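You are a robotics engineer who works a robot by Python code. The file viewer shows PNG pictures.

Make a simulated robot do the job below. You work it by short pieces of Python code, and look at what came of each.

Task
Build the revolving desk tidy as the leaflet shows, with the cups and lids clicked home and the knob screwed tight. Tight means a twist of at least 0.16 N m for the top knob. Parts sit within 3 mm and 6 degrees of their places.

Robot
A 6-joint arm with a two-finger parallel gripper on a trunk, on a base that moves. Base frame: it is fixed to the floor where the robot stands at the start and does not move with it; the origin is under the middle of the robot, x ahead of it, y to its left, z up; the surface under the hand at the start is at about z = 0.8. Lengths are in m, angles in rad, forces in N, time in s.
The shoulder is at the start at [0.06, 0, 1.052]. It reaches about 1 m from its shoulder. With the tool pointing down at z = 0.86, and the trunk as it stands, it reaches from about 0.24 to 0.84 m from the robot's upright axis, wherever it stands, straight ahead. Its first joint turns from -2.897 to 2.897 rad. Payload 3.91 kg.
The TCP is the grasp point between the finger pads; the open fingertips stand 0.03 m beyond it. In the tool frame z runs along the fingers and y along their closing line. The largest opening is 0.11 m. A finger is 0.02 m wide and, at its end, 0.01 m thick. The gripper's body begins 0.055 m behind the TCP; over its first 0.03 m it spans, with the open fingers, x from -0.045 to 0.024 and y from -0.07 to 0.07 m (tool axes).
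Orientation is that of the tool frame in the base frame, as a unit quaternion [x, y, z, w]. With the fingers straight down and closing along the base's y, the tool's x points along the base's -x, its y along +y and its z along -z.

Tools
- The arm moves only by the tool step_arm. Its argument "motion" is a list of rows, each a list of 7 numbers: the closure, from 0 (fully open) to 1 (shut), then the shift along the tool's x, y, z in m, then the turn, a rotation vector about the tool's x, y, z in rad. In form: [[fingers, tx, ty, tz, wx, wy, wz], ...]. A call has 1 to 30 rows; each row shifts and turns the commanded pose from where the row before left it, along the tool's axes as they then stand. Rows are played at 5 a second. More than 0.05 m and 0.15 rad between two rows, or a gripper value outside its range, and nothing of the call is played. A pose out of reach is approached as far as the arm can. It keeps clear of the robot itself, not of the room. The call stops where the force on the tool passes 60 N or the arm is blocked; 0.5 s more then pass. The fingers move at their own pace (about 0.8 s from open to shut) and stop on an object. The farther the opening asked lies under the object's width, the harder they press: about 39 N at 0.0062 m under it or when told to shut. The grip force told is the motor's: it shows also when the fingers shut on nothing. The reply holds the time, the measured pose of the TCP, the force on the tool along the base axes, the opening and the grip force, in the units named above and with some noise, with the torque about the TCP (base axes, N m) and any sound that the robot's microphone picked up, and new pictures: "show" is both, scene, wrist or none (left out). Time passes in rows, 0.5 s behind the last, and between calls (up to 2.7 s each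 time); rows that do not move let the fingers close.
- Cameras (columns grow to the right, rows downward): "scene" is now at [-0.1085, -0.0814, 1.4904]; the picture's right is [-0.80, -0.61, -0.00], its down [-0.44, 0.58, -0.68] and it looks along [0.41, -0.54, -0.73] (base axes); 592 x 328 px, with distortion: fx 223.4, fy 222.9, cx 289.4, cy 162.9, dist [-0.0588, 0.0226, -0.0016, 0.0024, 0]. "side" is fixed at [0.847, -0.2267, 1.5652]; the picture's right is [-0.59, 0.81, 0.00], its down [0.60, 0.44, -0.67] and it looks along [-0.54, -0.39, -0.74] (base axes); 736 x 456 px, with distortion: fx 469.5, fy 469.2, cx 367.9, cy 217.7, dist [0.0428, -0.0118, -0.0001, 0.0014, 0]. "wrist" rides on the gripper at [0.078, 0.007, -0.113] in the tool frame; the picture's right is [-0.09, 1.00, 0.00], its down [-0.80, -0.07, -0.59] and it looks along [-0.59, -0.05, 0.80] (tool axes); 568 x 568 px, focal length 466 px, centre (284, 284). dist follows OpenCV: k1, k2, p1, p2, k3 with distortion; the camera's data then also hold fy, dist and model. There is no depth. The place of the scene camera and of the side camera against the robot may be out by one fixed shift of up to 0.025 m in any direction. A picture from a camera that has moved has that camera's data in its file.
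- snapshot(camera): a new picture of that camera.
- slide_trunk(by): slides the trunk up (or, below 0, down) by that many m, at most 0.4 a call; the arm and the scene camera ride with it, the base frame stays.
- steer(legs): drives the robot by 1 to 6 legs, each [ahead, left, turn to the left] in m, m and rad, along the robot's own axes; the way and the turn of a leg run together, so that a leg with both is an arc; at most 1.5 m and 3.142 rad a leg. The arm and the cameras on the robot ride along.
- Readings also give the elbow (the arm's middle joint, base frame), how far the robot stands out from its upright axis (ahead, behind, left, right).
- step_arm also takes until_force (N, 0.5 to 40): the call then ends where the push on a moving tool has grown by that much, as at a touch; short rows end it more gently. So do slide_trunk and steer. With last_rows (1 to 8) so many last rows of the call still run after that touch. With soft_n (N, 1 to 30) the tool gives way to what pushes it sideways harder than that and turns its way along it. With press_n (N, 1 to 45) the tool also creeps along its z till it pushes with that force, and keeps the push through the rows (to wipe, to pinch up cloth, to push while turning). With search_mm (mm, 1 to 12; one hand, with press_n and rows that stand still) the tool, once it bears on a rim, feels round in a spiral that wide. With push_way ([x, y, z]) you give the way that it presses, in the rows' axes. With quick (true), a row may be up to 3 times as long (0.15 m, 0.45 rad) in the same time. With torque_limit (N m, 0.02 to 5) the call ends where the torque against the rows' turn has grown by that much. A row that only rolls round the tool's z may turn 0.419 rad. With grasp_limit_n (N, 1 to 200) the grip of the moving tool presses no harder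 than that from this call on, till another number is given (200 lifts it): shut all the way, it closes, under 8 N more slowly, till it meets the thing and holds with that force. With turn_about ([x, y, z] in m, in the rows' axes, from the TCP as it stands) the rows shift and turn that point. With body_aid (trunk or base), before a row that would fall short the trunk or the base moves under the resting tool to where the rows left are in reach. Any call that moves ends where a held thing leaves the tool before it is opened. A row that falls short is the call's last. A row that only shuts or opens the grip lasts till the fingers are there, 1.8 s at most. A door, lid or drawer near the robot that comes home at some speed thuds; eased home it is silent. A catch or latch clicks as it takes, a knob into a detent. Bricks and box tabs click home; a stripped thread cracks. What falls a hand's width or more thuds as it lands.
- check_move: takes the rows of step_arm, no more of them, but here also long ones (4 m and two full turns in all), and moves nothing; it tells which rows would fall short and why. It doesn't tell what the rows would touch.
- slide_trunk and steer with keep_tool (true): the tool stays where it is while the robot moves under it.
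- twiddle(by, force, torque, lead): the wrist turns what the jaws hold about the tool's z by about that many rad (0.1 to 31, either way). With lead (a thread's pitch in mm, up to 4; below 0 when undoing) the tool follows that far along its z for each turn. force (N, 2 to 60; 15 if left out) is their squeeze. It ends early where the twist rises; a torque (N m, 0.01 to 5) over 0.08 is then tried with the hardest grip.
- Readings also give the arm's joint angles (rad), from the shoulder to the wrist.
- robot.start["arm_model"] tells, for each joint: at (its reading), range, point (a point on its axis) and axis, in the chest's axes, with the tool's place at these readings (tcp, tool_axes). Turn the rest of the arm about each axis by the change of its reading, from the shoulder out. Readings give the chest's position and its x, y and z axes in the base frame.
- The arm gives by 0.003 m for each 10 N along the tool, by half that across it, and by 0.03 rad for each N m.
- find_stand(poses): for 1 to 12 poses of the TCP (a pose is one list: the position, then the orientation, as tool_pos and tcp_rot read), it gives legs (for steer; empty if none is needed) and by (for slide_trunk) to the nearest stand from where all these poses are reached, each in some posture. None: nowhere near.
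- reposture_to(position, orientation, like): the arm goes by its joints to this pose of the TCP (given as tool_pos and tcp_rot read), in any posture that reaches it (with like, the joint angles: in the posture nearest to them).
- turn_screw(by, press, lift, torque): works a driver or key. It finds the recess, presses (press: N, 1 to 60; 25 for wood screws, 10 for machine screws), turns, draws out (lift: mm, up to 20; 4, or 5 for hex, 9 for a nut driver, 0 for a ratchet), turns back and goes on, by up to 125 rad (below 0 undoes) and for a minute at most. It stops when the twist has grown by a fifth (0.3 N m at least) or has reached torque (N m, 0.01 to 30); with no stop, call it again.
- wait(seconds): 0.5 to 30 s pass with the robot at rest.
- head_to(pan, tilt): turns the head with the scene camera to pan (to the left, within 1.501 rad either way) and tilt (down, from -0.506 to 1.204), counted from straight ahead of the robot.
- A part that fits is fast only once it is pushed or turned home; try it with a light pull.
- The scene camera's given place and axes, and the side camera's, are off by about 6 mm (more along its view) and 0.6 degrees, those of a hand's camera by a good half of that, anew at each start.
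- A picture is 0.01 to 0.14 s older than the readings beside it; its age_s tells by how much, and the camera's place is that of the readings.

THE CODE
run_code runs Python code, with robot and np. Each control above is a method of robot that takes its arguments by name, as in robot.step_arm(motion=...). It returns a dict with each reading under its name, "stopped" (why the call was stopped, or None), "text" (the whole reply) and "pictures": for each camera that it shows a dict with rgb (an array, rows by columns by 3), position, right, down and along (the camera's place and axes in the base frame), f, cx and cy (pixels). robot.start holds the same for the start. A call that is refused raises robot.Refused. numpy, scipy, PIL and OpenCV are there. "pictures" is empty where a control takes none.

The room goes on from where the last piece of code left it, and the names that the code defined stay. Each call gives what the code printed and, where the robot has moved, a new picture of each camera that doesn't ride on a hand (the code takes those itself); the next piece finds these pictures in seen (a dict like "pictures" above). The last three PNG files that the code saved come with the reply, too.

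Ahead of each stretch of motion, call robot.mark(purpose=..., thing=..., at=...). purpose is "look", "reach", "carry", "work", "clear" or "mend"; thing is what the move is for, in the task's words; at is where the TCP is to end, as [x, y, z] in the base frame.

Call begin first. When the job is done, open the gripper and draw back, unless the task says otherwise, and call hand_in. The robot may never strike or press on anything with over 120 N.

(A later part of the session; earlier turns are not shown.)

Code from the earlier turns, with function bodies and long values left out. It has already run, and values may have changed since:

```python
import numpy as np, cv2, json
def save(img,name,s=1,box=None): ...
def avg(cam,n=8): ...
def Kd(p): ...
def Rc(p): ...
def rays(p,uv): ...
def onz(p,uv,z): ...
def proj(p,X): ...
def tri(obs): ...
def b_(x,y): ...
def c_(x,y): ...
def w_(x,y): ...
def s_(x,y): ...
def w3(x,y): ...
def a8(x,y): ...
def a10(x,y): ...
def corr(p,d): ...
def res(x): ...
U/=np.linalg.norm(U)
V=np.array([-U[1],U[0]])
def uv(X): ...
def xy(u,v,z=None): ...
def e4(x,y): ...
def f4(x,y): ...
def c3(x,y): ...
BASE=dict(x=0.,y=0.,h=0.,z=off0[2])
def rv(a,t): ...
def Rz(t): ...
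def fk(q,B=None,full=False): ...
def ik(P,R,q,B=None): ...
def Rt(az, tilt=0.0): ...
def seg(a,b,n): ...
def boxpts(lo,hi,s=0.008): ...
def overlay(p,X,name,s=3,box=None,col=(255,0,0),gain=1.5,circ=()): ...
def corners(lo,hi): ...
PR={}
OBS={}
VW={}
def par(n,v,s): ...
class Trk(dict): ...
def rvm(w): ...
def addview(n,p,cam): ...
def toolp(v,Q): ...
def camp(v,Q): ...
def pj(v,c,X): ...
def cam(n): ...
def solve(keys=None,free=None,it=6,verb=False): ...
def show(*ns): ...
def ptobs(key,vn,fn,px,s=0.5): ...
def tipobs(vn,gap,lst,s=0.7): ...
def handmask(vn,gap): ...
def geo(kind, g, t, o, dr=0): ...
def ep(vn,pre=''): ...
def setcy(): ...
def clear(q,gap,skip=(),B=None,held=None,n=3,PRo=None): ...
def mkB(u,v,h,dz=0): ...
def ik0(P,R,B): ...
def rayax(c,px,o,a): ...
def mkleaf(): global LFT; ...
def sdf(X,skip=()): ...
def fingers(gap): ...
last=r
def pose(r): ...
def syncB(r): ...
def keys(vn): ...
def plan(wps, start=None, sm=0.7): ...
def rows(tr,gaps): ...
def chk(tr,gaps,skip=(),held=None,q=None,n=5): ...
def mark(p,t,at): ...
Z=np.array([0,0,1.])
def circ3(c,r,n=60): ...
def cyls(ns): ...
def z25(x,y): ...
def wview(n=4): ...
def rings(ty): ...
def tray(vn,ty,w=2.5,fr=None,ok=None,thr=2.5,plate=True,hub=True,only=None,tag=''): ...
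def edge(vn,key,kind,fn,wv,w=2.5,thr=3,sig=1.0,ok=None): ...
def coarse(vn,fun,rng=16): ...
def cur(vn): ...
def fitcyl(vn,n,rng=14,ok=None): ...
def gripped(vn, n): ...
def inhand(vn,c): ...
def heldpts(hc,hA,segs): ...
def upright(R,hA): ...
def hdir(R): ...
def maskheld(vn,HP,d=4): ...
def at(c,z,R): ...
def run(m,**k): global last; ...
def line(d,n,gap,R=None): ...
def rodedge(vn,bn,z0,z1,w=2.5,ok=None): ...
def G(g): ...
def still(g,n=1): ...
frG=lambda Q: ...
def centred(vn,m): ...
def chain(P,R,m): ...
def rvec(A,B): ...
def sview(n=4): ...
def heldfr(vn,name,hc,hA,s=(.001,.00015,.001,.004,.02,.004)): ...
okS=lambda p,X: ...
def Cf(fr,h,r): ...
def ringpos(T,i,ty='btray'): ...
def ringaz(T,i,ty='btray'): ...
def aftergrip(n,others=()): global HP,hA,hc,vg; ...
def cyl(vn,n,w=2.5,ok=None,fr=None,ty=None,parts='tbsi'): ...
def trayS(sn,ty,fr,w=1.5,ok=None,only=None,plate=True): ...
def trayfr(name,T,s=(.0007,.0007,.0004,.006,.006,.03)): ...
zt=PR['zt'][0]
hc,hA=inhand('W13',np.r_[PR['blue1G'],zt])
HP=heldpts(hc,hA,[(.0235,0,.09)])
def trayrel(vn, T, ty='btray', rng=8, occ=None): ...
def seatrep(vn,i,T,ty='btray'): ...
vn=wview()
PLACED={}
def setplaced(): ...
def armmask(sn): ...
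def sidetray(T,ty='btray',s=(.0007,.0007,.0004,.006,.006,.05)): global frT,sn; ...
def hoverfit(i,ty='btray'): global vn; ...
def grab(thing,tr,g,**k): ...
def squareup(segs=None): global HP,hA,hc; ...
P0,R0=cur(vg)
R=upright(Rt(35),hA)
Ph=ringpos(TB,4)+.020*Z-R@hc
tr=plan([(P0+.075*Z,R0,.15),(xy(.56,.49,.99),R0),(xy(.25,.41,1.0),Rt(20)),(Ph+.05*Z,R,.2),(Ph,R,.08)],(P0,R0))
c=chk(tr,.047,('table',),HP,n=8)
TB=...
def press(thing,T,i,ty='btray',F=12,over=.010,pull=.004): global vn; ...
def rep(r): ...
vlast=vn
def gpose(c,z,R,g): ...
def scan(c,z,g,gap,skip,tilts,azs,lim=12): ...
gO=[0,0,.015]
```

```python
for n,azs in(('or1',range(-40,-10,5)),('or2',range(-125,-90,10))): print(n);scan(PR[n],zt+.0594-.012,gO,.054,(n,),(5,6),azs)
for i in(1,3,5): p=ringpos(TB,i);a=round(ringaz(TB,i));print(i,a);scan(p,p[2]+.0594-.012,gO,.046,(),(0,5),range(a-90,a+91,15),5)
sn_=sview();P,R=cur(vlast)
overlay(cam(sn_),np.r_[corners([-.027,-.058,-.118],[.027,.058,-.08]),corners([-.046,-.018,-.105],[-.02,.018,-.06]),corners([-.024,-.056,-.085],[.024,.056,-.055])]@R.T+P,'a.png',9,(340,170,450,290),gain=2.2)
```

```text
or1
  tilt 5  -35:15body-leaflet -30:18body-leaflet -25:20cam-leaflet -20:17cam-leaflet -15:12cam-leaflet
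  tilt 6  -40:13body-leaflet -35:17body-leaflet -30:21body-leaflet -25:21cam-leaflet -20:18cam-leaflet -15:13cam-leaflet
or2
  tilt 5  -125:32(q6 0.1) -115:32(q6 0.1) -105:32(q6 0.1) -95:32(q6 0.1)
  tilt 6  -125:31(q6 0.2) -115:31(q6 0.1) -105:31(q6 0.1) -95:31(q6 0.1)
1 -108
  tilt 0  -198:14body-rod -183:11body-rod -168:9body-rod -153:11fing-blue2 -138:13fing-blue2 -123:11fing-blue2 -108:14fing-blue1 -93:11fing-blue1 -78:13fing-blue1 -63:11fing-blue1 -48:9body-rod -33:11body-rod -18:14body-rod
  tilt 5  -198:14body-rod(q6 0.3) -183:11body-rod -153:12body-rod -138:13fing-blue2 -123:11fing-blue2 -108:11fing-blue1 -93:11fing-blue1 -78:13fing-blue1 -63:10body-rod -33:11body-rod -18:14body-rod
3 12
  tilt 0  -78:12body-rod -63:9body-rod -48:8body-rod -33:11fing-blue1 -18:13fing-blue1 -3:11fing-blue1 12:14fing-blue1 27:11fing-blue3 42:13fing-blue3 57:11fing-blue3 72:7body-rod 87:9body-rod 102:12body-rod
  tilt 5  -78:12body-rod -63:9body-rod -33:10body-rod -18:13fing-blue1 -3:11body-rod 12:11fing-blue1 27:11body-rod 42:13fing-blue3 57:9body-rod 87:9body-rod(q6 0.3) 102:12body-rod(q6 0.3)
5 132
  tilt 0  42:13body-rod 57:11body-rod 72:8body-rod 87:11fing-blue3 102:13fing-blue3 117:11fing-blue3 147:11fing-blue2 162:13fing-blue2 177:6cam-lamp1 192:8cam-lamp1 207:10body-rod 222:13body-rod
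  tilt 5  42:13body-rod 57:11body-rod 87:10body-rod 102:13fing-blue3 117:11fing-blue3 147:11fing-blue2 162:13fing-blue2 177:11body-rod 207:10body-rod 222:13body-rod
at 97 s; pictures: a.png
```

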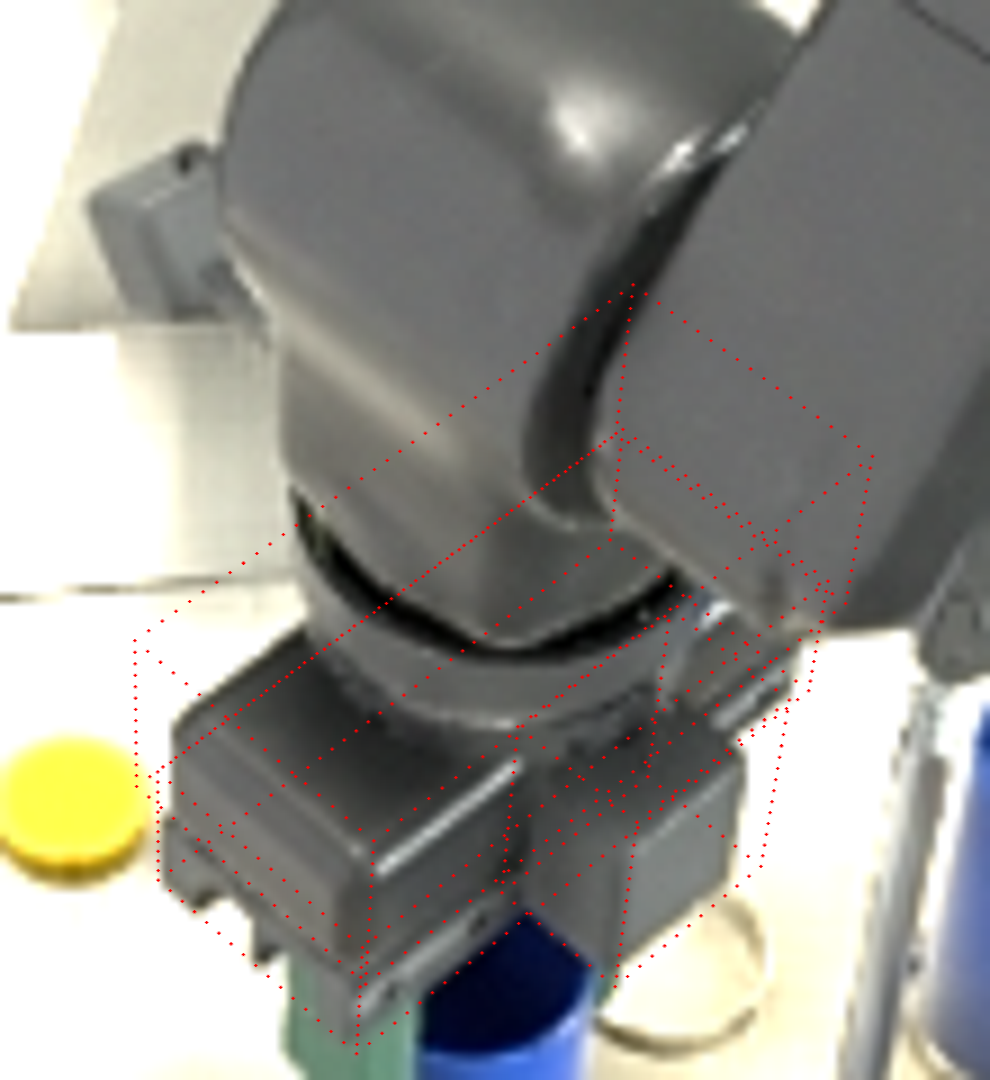

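```python
P0,R0=cur(vlast);P0=P0-.002*Z;R=Rt(-27,5);Pg=gpose(PR['or1'],zt+.0594-.012,R,gO)
tr=plan([(P0+.06*Z,R0,.15),(Pg+.11*Z-np.r_[.025*U,0],R,.18),(Pg+.05*Z,R,.15),(Pg,R,.08)],(P0,R0),sm=.6);n=len(tr)-1
g=np.interp(np.arange(n),[0,3,n-6],[.064,.064,.056]);c=chk(tr,g,n=8)
if c>5:
    mark('clear','blue cup',P0);run(line(-.002*Z,1,0,R0)+still(.064))
    grab('orange cup',tr,g);aftergrip('or1');squareup()
```

```text
rows 19 ikerr 0.0000 maxdq 0.12 minq6 0.41 q [-0.34  0.89  1.9  -0.16  0.41 -0.64] [(7, 'fing-blue3', 0), (9, 'fing-or1', 15), (13, 'body-leaflet', 14), (22, 'cam-leaflet', 18), (23, 'body-rod', 0), (24, 'arm-leaflet', 17), (26, 'fing-leaflet', 13), (31, 'fing-rod', 0)]
t 97.6 P [ 0.4531 -0.4424  0.9191] F [0.9, -0.3, -0.1] M [-0.01, 0.02, -0.05] gap 0.0638 0.1 stop  []
t 102.8 P [ 0.3275 -0.5254  0.8625] F [-0.2, 1.2, 2.3] M [0.03, -0.02, -0.01] gap 0.0363 39.2 stop  ['mean force: [0.25, 0.19, 0.71]']
W25 shift [-1.5 -1.5]
rms 0.2234654866808046 151
moved [-0.036  -0.0482]
hc [-6.9144 -0.6476 66.4014] [ 0.0932  0.0096 -0.9956]
at 103 s; pictures: scene, side, a.png
```

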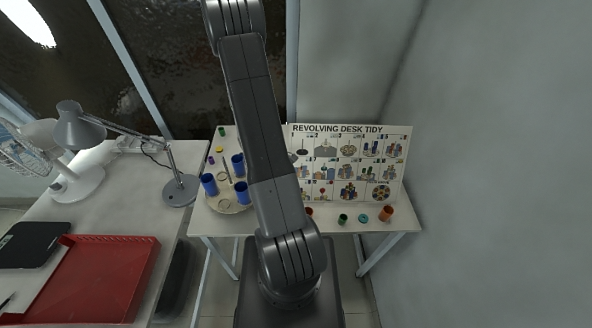

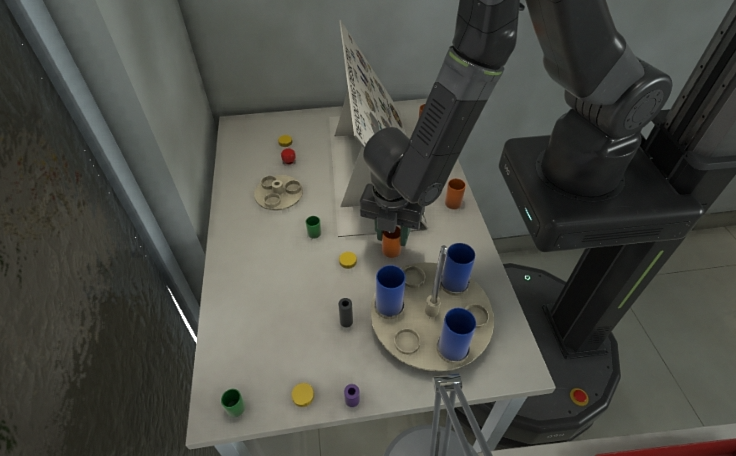

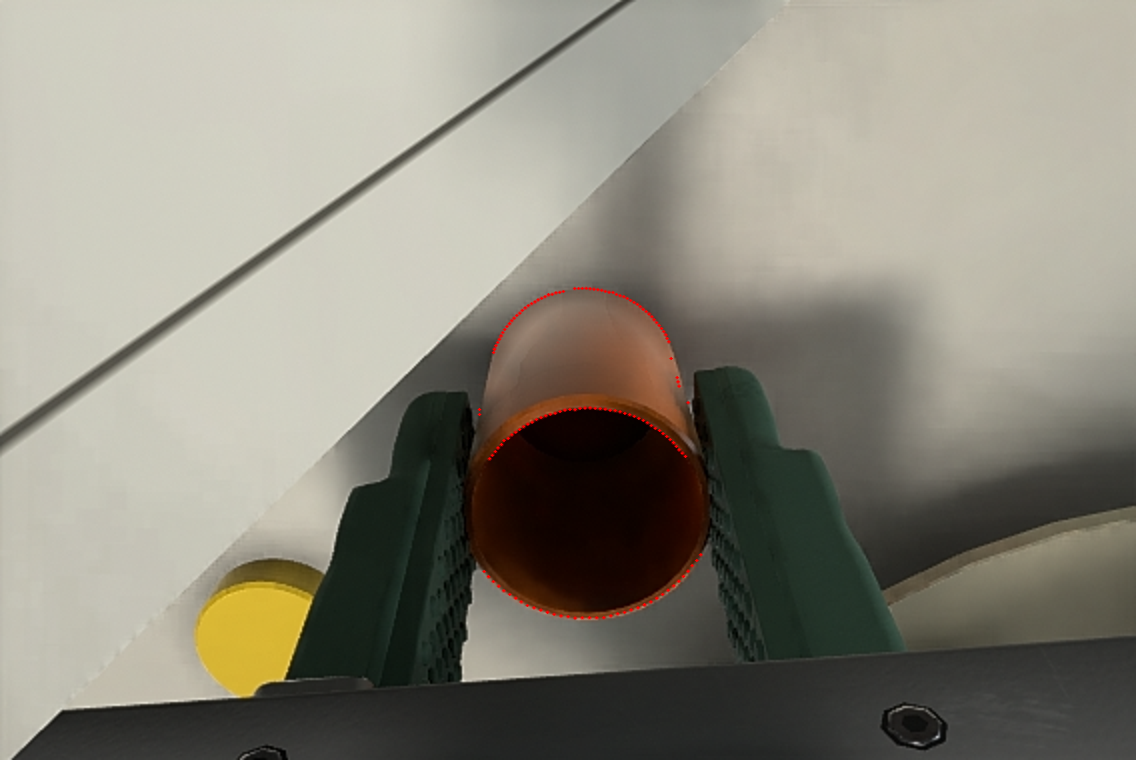

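```python
TB=sidetray(TB);setplaced()
P0,R0=cur(vg);R=upright(Rt(-18,5.3),hA);Ph=ringpos(TB,3)+.020*Z-R@hc
tr=plan([(P0+.03*Z,R0,.12),(P0+.075*Z-np.r_[.015*U,0],R0,.15),(Ph+.02*Z,R,.12),(Ph,R,.06)],(P0,R0),sm=.6);c=chk(tr,.0365,('table',),HP,n=8)
if c>8:
    mark('carry','orange cup',Ph);r=run(rows(tr,0));TB=hoverfit(3)
```

```text
TS7 [ 0.12 -0.35  0.14 -1.13  1.66 19.35] +- [0.28 0.21 0.37 4.77 4.27 3.7 ]
rows 12 ikerr 0.0000 maxdq 0.06 minq6 0.44 q [-0.59  0.74  1.9  -0.11  0.57 -0.59] [(12, 'held-btray', 11), (14, 'body-leaflet', 2), (18, 'body-rod', 9), (18, 'fing-blue1', 9), (23, 'arm-leaflet', 0), (23, 'cam-leaflet', 0), (28, 'fing-leaflet', 2), (29, 'held-leaflet', 0)]
t 105.4 P [ 0.3792 -0.441   0.9142] F [-0.1, -0.3, -0.3] M [-0.03, -0.03, 0.0] gap 0.0363 39.2 stop  []
W26 [0.5 0.5]
rms 0.2833244775128144 553
off [ 0.7677  0.581  18.8017] [-0.0019  0.003   1.    ] [0.0022 0.0055 1.    ]
vW26 [-0.05 -0.24 -0.03 -0.04  0.01  0.02] +- [0.24 0.2  0.36 0.98 0.98 0.96]
at 105 s; pictures: scene, side, a.png
```

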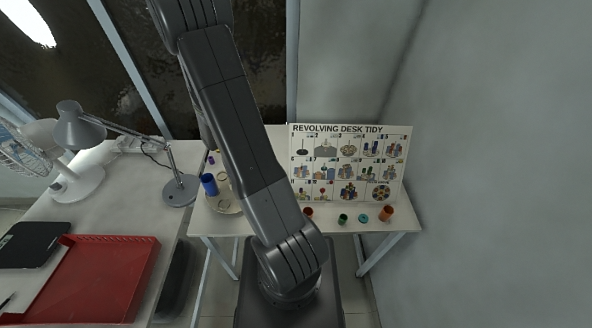

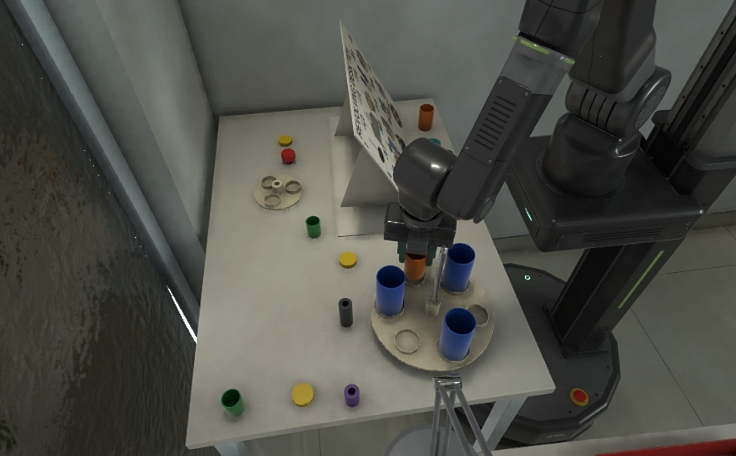

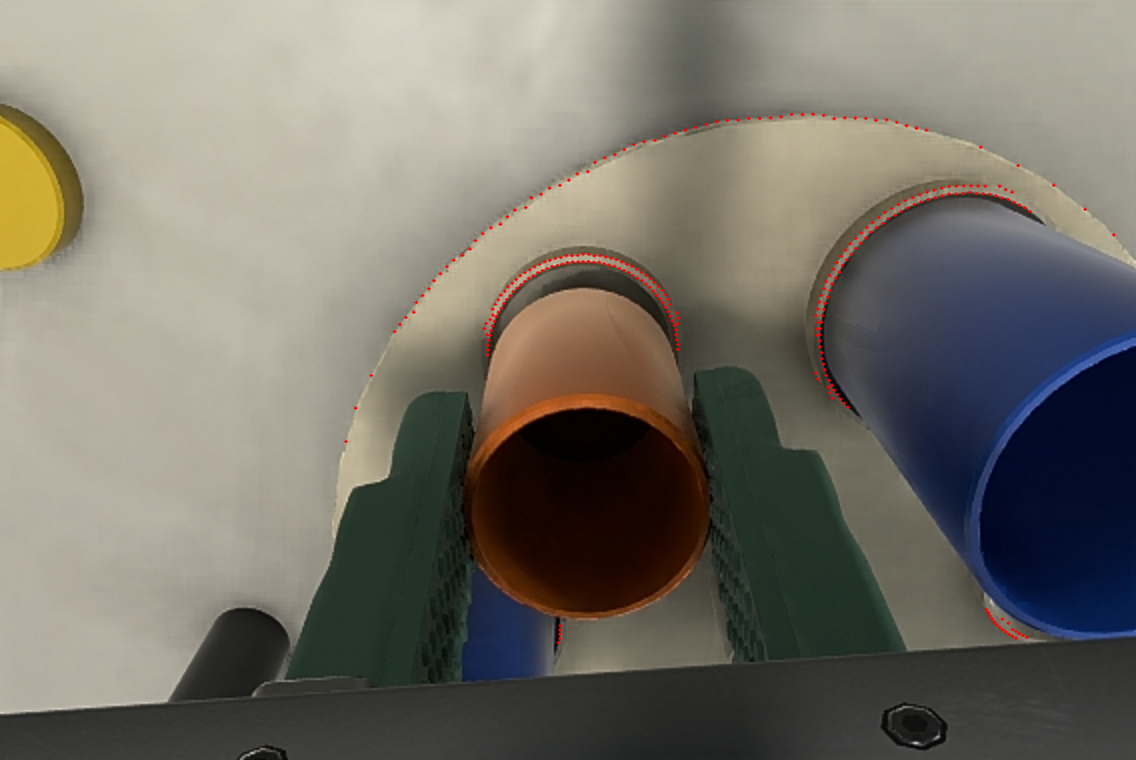

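```python
press('orange cup',TB,3,pull=.0035)
```

```text
t 108.3 P [ 0.3795 -0.4436  0.8949] F [-0.6, -2.2, 2.6] M [-0.04, 0.06, -0.02] gap 0.0363 38.9 stop stopped in row 12: the force on the tool changed by as much as was asked ['heard: snap']
W27 cup-ring [-0.03 -0.09 -0.85] ring dz -0.12 tray axis [-0.0002  0.0118  0.9999]
t 109.1 P [ 0.3789 -0.4422  0.8968] F [0.4, -0.1, -4.6] M [-0.24, 0.1, -0.03] gap 0.0363 38.5 stop  []
W28 cup-ring [-0.   -0.07 -0.77] ring dz 0.4 tray axis [0.0041 0.0174 0.9998]
at 109 s; pictures: scene, side, a.png
```

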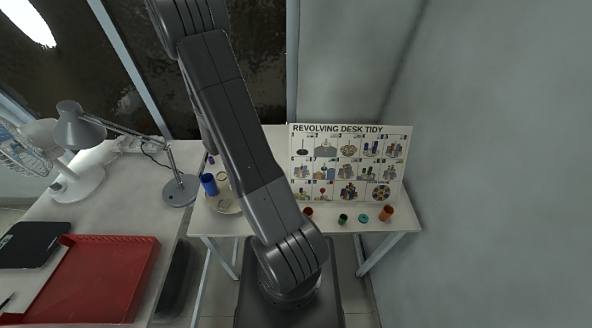

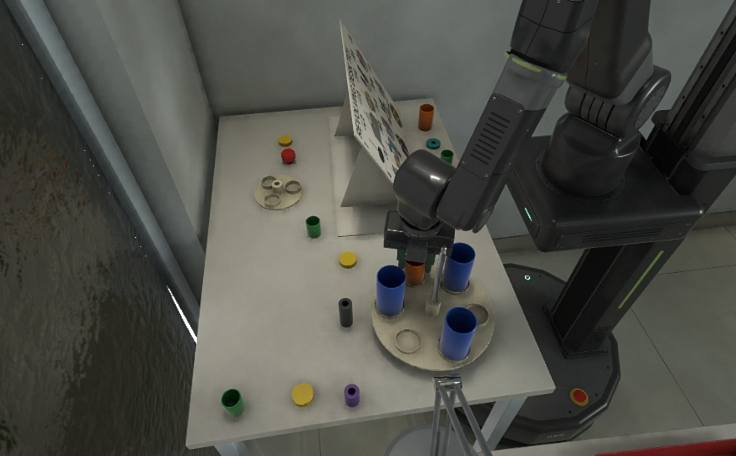

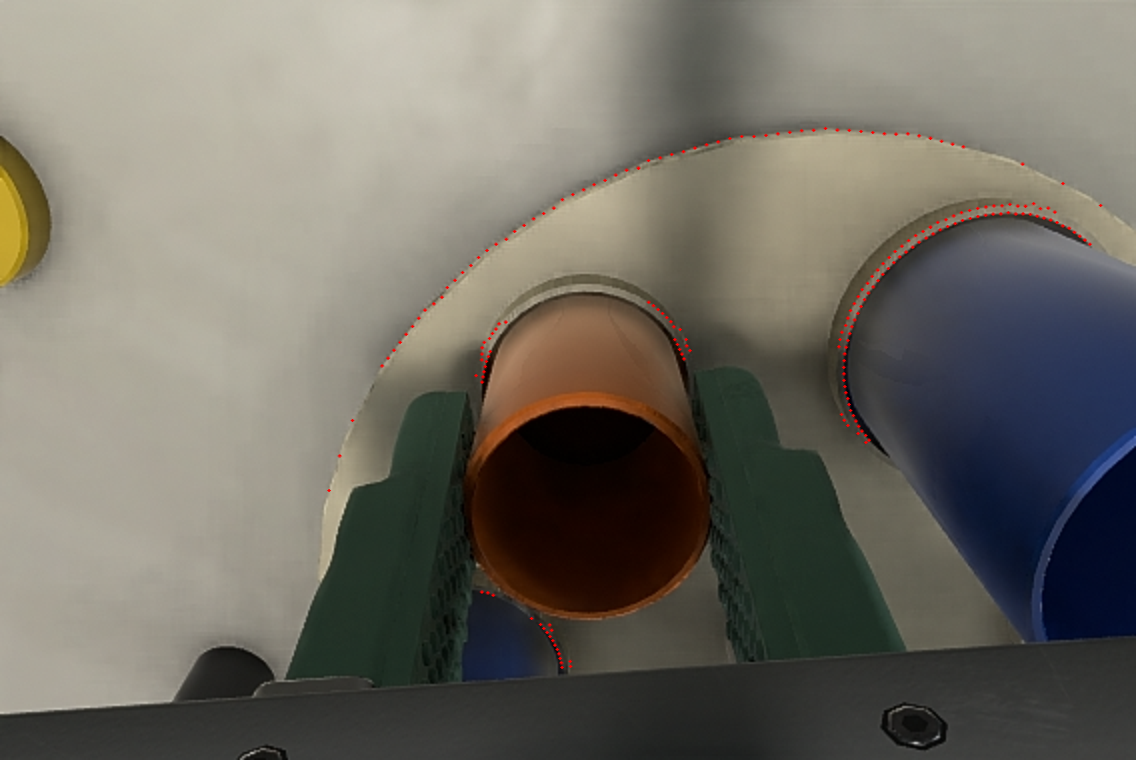

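```python
PLACED['or1']=('btray',3);setplaced();vlast=vn
def startpose(vn,back=.002):
    P0,R0=cur(vn);f=np.array(last['ft_force']);return P0-back*Z-f*[.00015,.00015,.0003],R0
P0,R0=startpose(vlast)
for az,t in((-85,12),(-70,12),(-50,12),(-18,12),(-18,7)):
    R=Rt(az,t);Pg=gpose(PR['or2'],zt+.0594-.012,R,gO)
    tr=plan([(P0+.06*Z,R0,.12),(P0+.10*Z+np.r_[.02*U-.02*V,0],R0,.18),(Pg+.11*Z-np.r_[.03*U,0],R),(Pg+.045*Z,R,.15),(Pg,R,.08)],(P0,R0),sm=.6);n=len(tr)-1
    g=np.interp(np.arange(n),[0,4,n-6],[.047,.047,.058]);c=chk(tr,g,n=6);print(robot.check_move(motion=rows(tr,g))['text'])
p=ringpos(TB,1);scan(p,p[2]+.0594-.012,gO,.046,(),(7,12),range(-33,0,5),5)
```

```text
rows 21 ikerr 0.0000 maxdq 0.09 minq6 0.24 q [-0.02  0.88  2.24 -0.08  0.24 -0.01] [(4, 'fing-or1', 0), (9, 'fing-or2', 17), (12, 'fing-blue1', 0), (16, 'body-rod', 0), (24, 'arm-rod', 0), (29, 'fing-btray', 0)]
every row is in reach
rows 19 ikerr 0.0000 maxdq 0.10 minq6 0.16 q [-0.04  0.89  2.31 -0.44  0.16  0.11] [(4, 'fing-or1', 0), (10, 'fing-or2', 15), (12, 'fing-blue1', 0), (16, 'body-rod', 0), (24, 'arm-rod', 0), (29, 'fing-btray', 0)]
every row is in reach
rows 17 ikerr 0.0000 maxdq 0.52 minq6 0.16 q [ 0.19  0.89  2.42 -1.8   0.17  0.9 ] [(4, 'fing-or1', 0), (7, 'fing-or2', 13), (12, 'fing-blue1', 0), (16, 'body-rod', 0), (24, 'arm-rod', 0), (29, 'fing-btray', 0)]
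would fall short: row 15 (row 15: the arm can't take that pose from this posture; short by 0.008 m and 0.0 rad; another posture of the arm reaches the last pose; with body_aid the robot looks for a place from which the rows are in reach)
rows 17 ikerr 0.0000 maxdq 0.63 minq6 0.21 q [ 0.29  0.91  2.44 -2.35  0.3   0.81] [(4, 'fing-or1', 0), (10, 'fing-or2', 13), (12, 'fing-blue1', 0), (16, 'body-rod', 0), (24, 'arm-rod', 0), (29, 'fing-btray', 0)]
would fall short: row 13, 14, 15, 16 (row 13: the arm would meet the robot's body; short by 0.022 m and 0.0 rad; another posture of the arm reaches the last pose; with body_aid the robot looks for a place from which the rows are in reach)
rows 17 ikerr 0.0000 maxdq 0.90 minq6 0.12 q [ 0.41  0.9   2.43 -2.59  0.23  0.91] [(4, 'fing-or1', 0), (10, 'fing-or2', 13), (12, 'fing-blue1', 0), (16, 'body-rod', 0), (24, 'arm-rod', 0), (29, 'fing-btray', 0)]
would fall short: row 13, 14, 15, 16 (row 13: the arm can't take that pose from this posture; short by 0.021 m and 0.0 rad; another posture of the arm reaches the last pose; with body_aid the robot looks for a place from which the rows are in reach)
  tilt 7  -33:11body-rod -28:12body-rod -23:13body-rod -18:13body-rod -13:13body-rod -8:12body-rod -3:11body-rod
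  tilt 12  -33:11body-rod -28:12body-rod -23:13body-rod -18:13body-rod -13:13body-rod -8:13body-rod -3:13fing-blue2
at 109 s; pictures: scene, side
```

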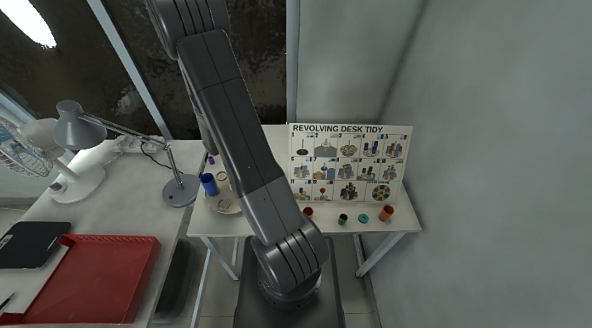

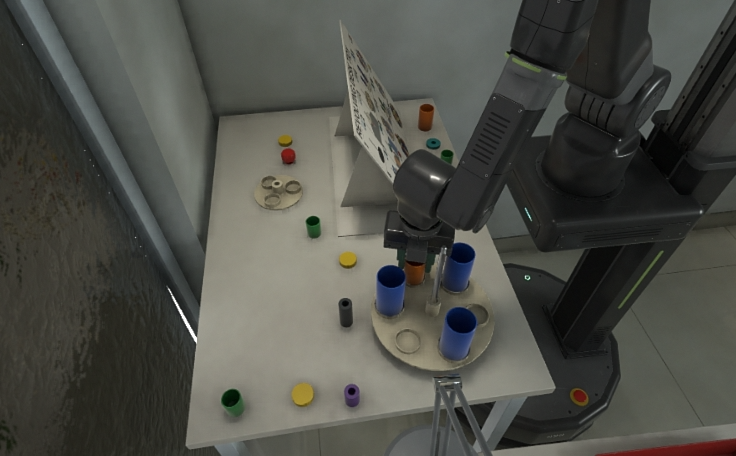

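```python
R=Rt(-82,12);Pg=gpose(PR['or2'],zt+.0594-.012,R,gO)
tr=plan([(P0+.06*Z,R0,.12),(P0+.10*Z+np.r_[.02*U-.02*V,0],R0,.18),(Pg+.11*Z-np.r_[.03*U,0],R),(Pg+.045*Z,R,.15),(Pg,R,.08)],(P0,R0),sm=.6);n=len(tr)-1
g=np.interp(np.arange(n),[0,4,n-6],[.047,.047,.058]);c=chk(tr,g,n=6)
mark('clear','orange cup',P0);run(line(-.002*Z,1,0,R0)+still(.047))
grab('orange cup',tr,g);aftergrip('or2');squareup()
```

```text
rows 21 ikerr 0.0000 maxdq 0.09 minq6 0.22 q [-0.03  0.88  2.25 -0.13  0.22 -0.01] [(4, 'fing-or1', 0), (9, 'fing-or2', 17), (12, 'fing-blue1', 0), (16, 'body-rod', 0), (24, 'arm-rod', 0), (29, 'fing-btray', 0)]
t 110.0 P [ 0.3798 -0.442   0.8952] F [-0.8, -0.7, 0.2] M [-0.05, 0.01, 0.03] gap 0.0471 0.1 stop  []
t 116.0 P [ 0.1378 -0.4902  0.8594] F [0.0, 0.1, 0.7] M [-0.02, 0.02, 0.01] gap 0.037 38.5 stop  ['mean force: [-0.14, 0.08, 0.99]']
W29 shift [0.5 2. ]
rms 0.2695139099462583 148
moved [ 1.0877 -0.1629]
hc [-10.7267  -0.2856  60.7374] [ 0.213  0.005 -0.977]
at 116 s; pictures: scene, side, a.png
```

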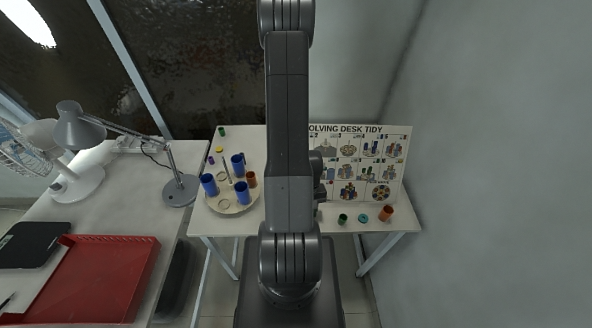

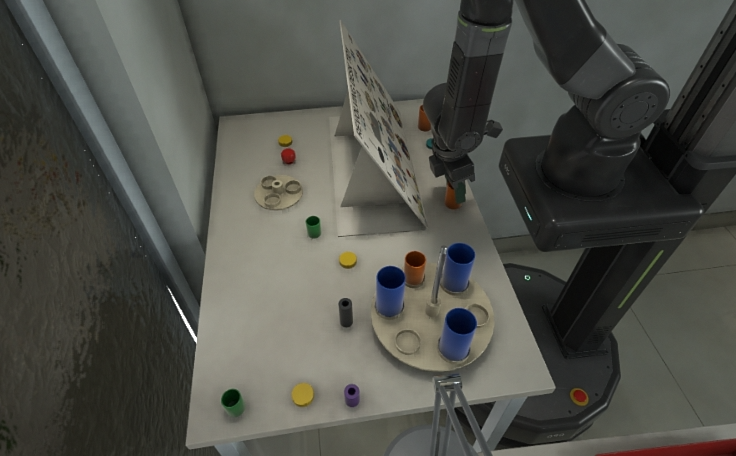

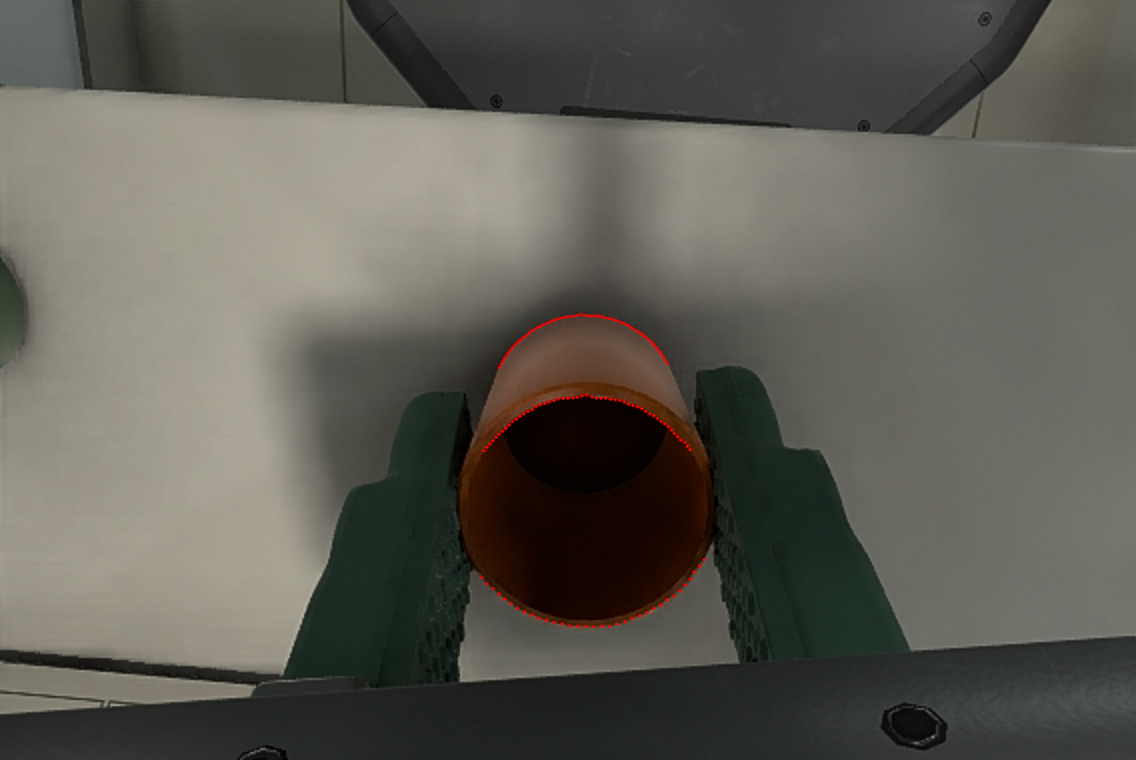

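```python
TB=sidetray(TB);setplaced();print(ringaz(TB,1),(TB['c'][:2]-PR['base'])*1000)
P0,R0=cur(vg);R=upright(Rt(ringaz(TB,1)+88,12.3),hA);Ph=ringpos(TB,1)+.020*Z-R@hc
tr=plan([(P0+.09*Z,R0,.15),(xy(.26,.05,1.01),Rt(-45,12.3)),(Ph+.07*Z-np.r_[.035*V,0],R,.2),(Ph+.025*Z,R,.12),(Ph,R,.06)],(P0,R0),sm=.6);c=chk(tr,.037,('table',),HP,n=8)
def okmove(tr):
    t=robot.check_move(motion=rows(tr,0))['text'];print(t);return t.startswith('every')
if c>8 and okmove(tr):
    mark('carry','orange cup',Ph);r=run(rows(tr,0));TB=hoverfit(1)
```

```text
TS8 [ 0.09  0.57  0.05  0.24  1.71 12.42] +- [0.28 0.23 0.37 5.03 4.37 4.09]
-106.38801401742565 [0.5645 1.2844]
rows 19 ikerr 0.0000 maxdq 0.16 minq6 0.25 q [-0.97  0.77  1.9  -0.1   0.68 -0.22] [(12, 'held-btray', 18), (14, 'body-rod', 16), (22, 'held-blue1', 11), (27, 'fing-blue2', 18), (28, 'fing-blue1', 14), (33, 'held-blue2', 16), (37, 'fing-rod', 16), (37, 'held-dome', 18)]
every row is in reach
t 120.8 P [ 0.3866 -0.3106  0.9105] F [-0.9, -0.1, -0.4] M [0.0, -0.01, 0.01] gap 0.037 38.7 stop  []
W30 [ 2.  -4.5]
rms 0.27870286524927523 585
off [ 0.9411 -0.1851 20.5205] [-0.0007  0.0009  1.    ] [0.0018 0.0027 1.    ]
vW30 [ 1.56  0.02  0.42 -0.24 -0.34  0.38] +- [0.23 0.21 0.32 0.97 0.97 0.96]
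at 121 s; pictures: scene, side, a.png
```

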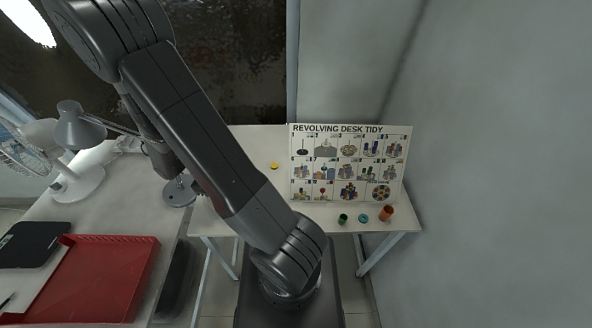

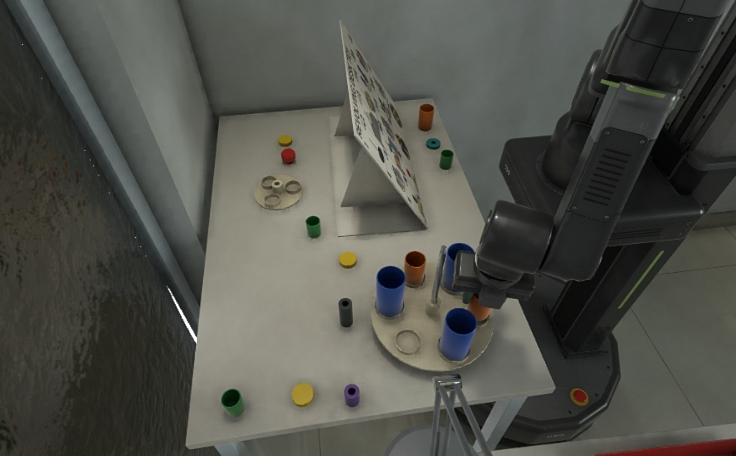

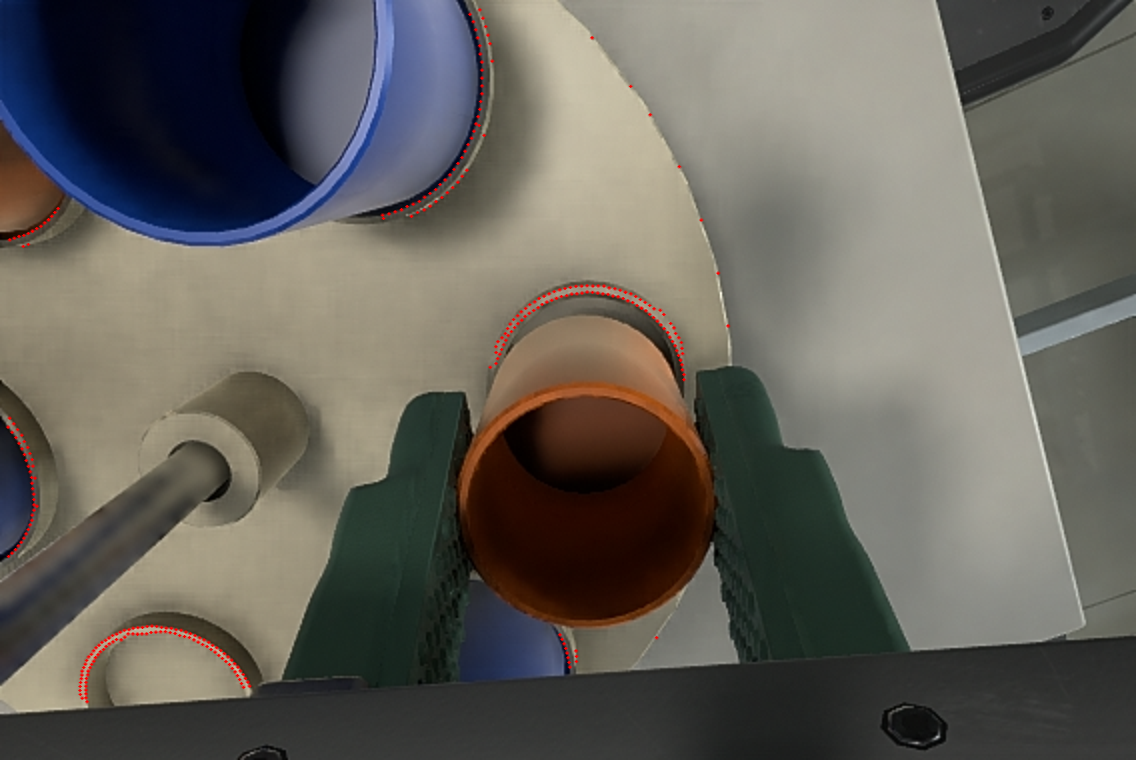

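```python
press('orange cup',TB,1,pull=.0035)
```

```text
t 123.6 P [ 0.3864 -0.3095  0.8905] F [-0.7, -0.1, 3.0] M [-0.13, 0.02, -0.02] gap 0.037 38.8 stop stopped in row 11: the force on the tool changed by as much as was asked ['heard: snap']
W31 cup-ring [-0.1   0.35  0.34] ring dz -1.82 tray axis [-0.0024  0.0105  0.9999]
t 124.3 P [ 0.3862 -0.3097  0.892 ] F [0.6, -0.6, -2.9] M [0.25, 0.11, -0.02] gap 0.037 38.6 stop  []
W32 cup-ring [-0.19  0.37  0.6 ] ring dz 1.42 tray axis [-0.0014  0.0002  1.    ]
at 124 s; pictures: scene, side, a.png
```

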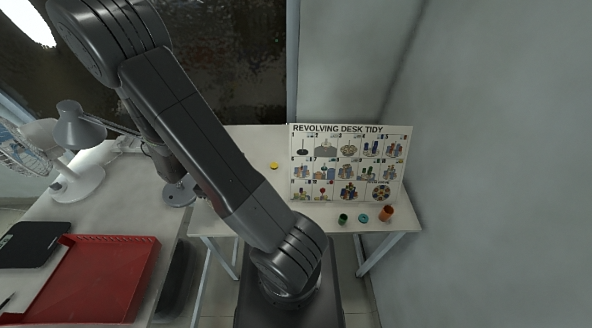

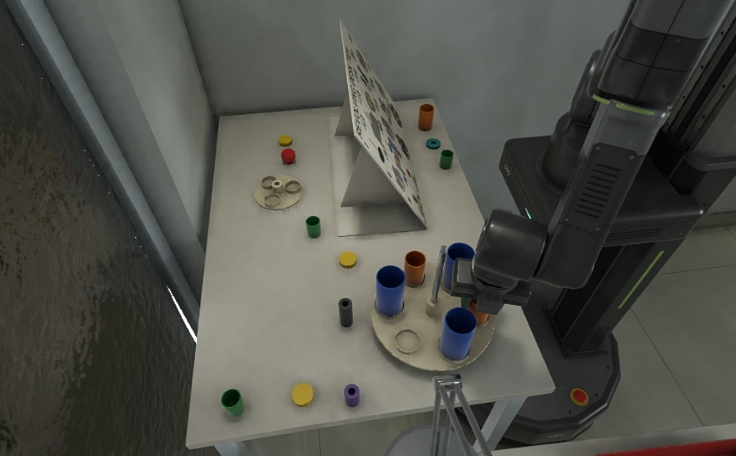

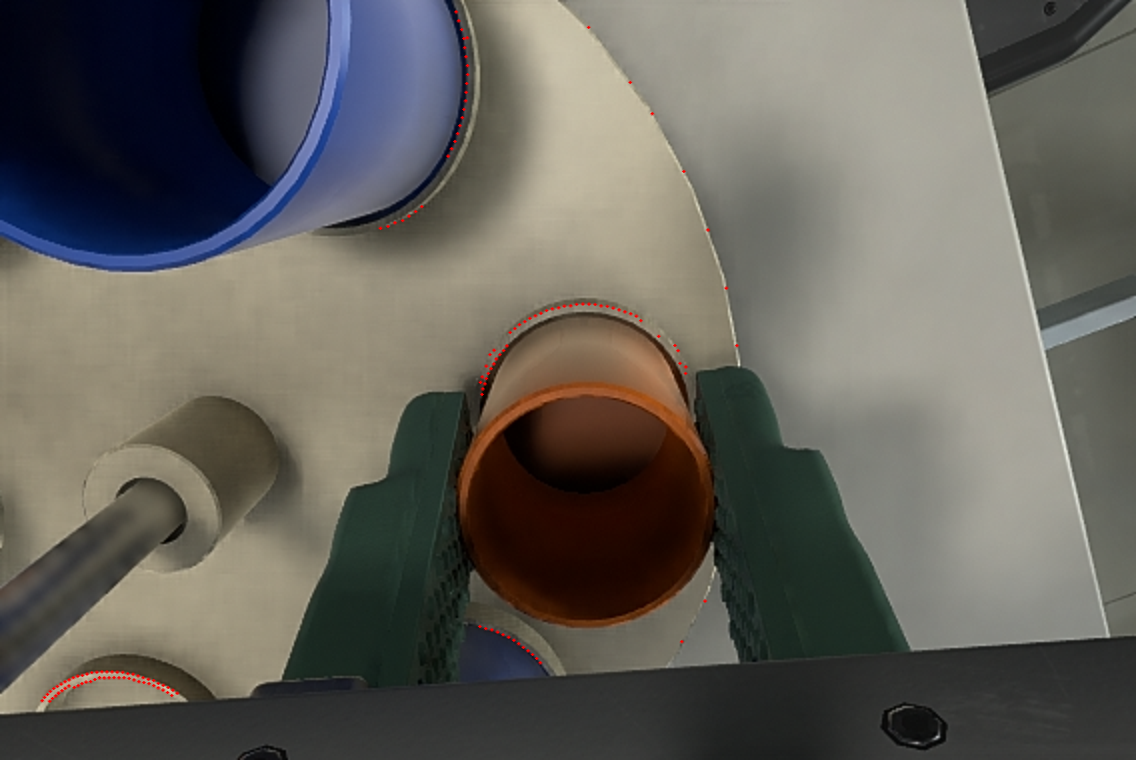

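```python
PLACED['or2']=('btray',1);setplaced();vlast=vn
P0,R0=startpose(vlast);R=Rt(-80);Pg=gpose(PR['or3'],zt+.0594-.012,R,gO);Ph=xy(.685,.048,1.0)
tr=plan([(P0+.055*Z,R0,.12),(P0+.11*Z+np.r_[.0*U-.03*V,0],R0,.18),(xy(.42,.06,1.03),Rt(-65,3)),(xy(.64,.048,1.03),R),(Ph,R)],(P0,R0),sm=.6);n=len(tr)-1
g=np.interp(np.arange(n),[0,4,n-6],[.047,.047,.066]);c=chk(tr,g,n=6)
if c>2 and okmove(tr):
    mark('clear','orange cup',P0);run(line(-.002*Z,1,0,R0)+still(.047))
    mark('reach','orange cup',Pg);run(rows(tr,g));vn=wview()
    print([fitcyl(vn,k,8) for k in('or3','teal','gr2')]);solve(keys(vn),['v'+vn]);[cyl(vn,k,2) for k in('or3','teal','gr2')]
    overlay(VW[vn]['p'],ep(vn),'a.png',2,(0,0,568,380),gain=1.4)
    save(np.clip(VW[vn]['p']['rgb'][150:360,80:480][::-1,::-1]*1.5,0,255),'b.png',3.5)
```

```text
rows 21 ikerr 0.0000 maxdq 0.19 minq6 0.64 q [ 0.8   0.54  1.85 -0.    0.75 -1.  ] [(4, 'fing-or2', 0), (13, 'body-rod', 0), (22, 'fing-blue2', 0), (24, 'body-blue2', 0), (24, 'fing-btray', 0), (26, 'fing-blue1', 3)]
every row is in reach
t 125.2 P [ 0.3875 -0.3082  0.8904] F [0.5, 0.1, -0.3] M [0.02, 0.0, 0.01] gap 0.0469 0.2 stop  []
t 130.6 P [-0.0481 -0.6665  0.9975] F [0.6, -0.1, 0.8] M [0.02, 0.0, 0.04] gap 0.0647 0.1 stop  []
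[array([1. , 4.5]), array([0., 4.]), array([-0.5,  3.5])]
at 131 s; pictures: scene, side, a.png, b.png
```

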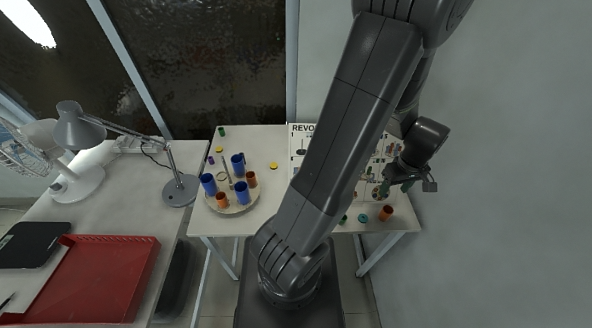

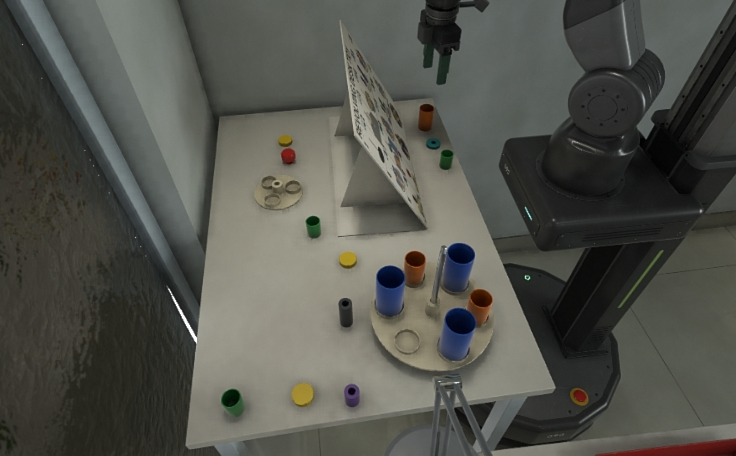

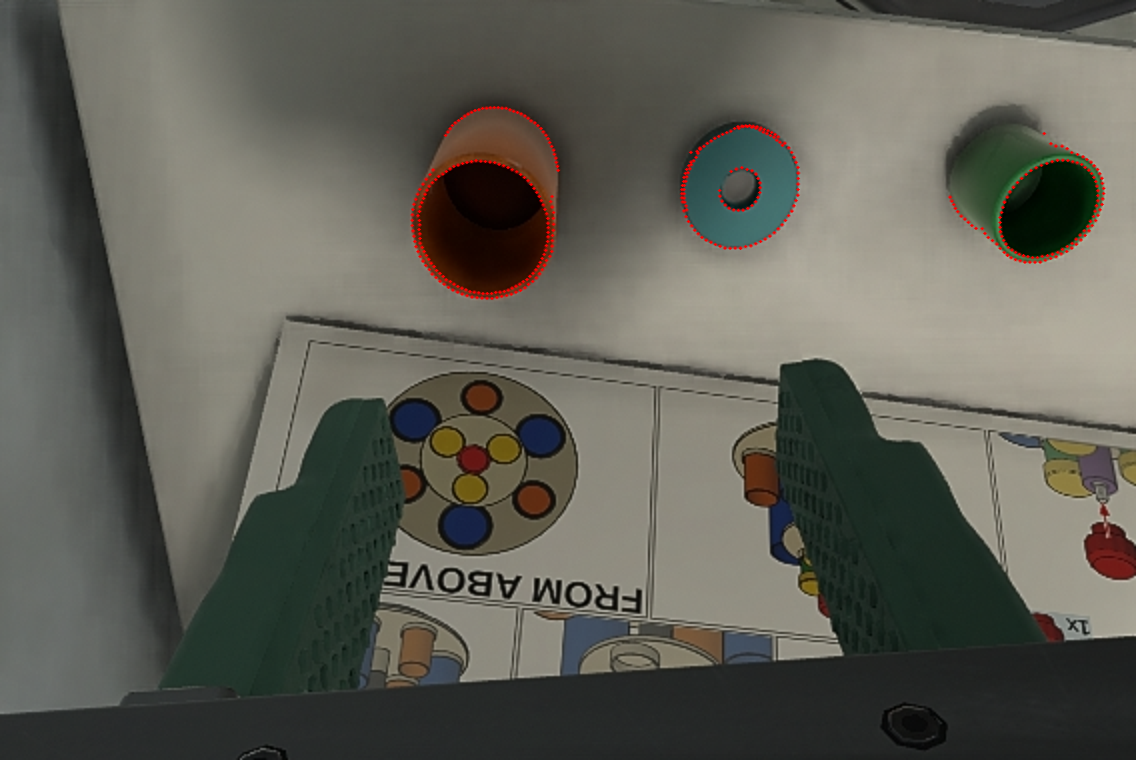

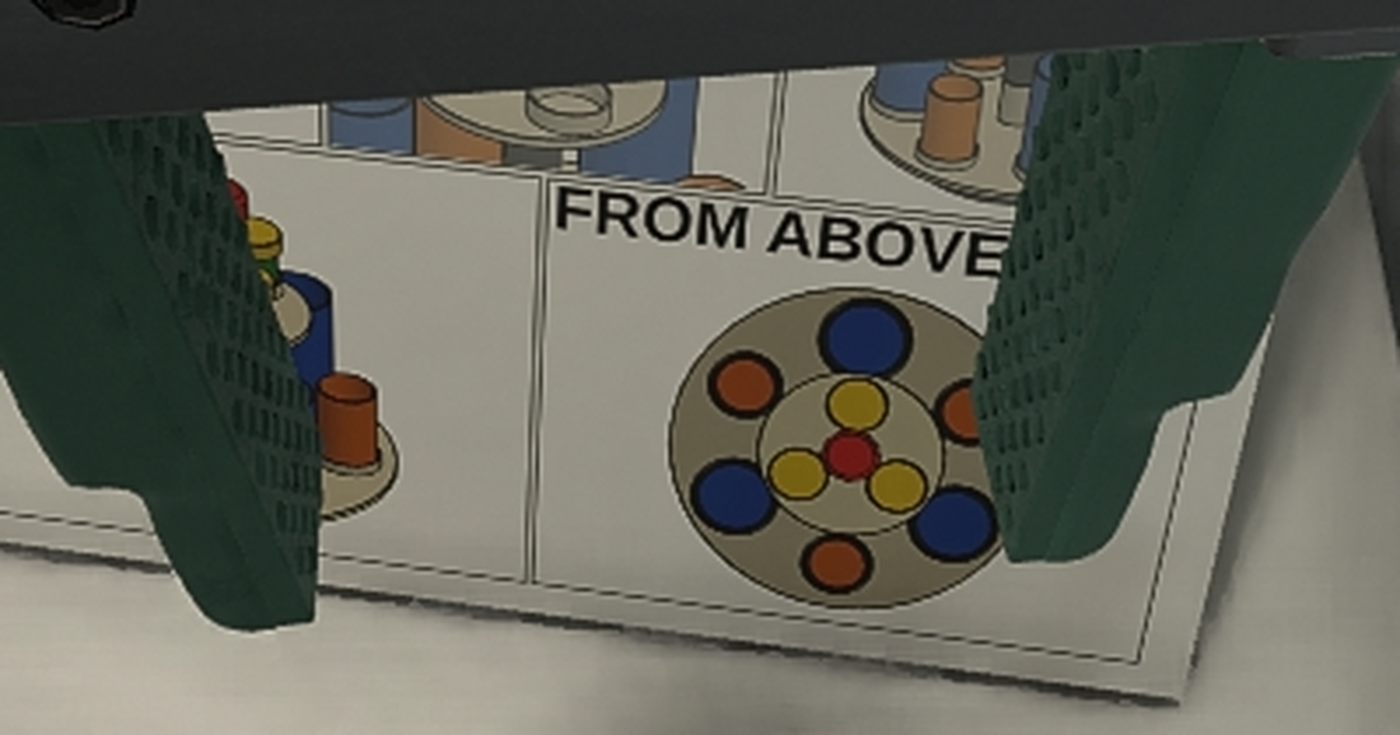

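```python
def basekeys(): return [k for k in OBS if not((k[1].startswith('btray') and ((k[0][0]=='W' and int(k[0][1:])>12) or (k[0][0]=='S' and int(k[0][1:])>3))) or k[0] in NOBA)]
NOBA=set()
solve(basekeys(),verb=True);show('mW','zt','v'+vn,'or3','teal','dteal','dorange','ddark','dpurple','dgreen','dlid');zt=PR['zt'][0];setcy()
P0,R0=cur(vn);Pg=gpose(PR['or3'],zt+.0594-.012,R,gO)
tr=plan([(Pg+.07*Z,R,.18),(Pg+.03*Z,R,.15),(Pg,R,.08)],(P0,R0),sm=.5);n=len(tr)-1;g=np.ones(n)*.064;c=chk(tr,g)
grab('orange cup',tr,g);aftergrip('or3');squareup()
```

```text
rms 0.22969690843679985 12749
mW [-2.49 -3.57  1.23 -2.58  1.12  3.1 ] +- [0.26 0.09 0.43 0.54 0.55 0.62]
zt [799.33] +- [0.35]
vW33 [-0.26  0.43 -0.11  0.43 -0.03  0.06] +- [0.44 0.39 0.4  0.96 0.97 0.97]
or3 [ -64.82 -685.21] +- [0.47 0.42]
teal [ -13.75 -629.51] +- [0.51 0.43]
dteal [17.78  8.88  6.22] +- [0.15 0.77 0.18]
dorange [18.52 59.81 16.93] +- [0.1  0.29 0.08]
ddark [11.83 61.89  6.17] +- [0.08 0.3  0.09]
dpurple [11.76 33.47  6.08] +- [0.16 0.34 0.18]
dgreen [14.8  39.78 13.27] +- [0.09 0.48 0.09]
dlid [17.66  9.66  0.  ] +- [0.14 0.4  5.  ]
rows 8 ikerr 0.0000 maxdq 0.08 minq6 0.42 q [ 0.83  0.9   1.82 -0.    0.42 -1.03] [(13, 'fing-or3', 4), (28, 'fing-teal', 7), (32, 'fing-table', 7), (44, 'fing-leaflet', 7), (58, 'body-or3', 7)]
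t 133.9 P [-0.0657 -0.6853  0.8631] F [-0.2, -0.1, -0.4] M [0.01, -0.02, -0.01] gap 0.0364 38.6 stop  ['mean force: [0.12, -0.18, 0.14]']
W34 shift [-0.5 -2.5]
rms 0.21132170912506765 123
moved [-0.8884  0.7715]
hc [ 0.6264 -0.2841 63.6592] [-0.0005  0.0053 -1.    ]
at 134 s; pictures: scene, side, a.png
```

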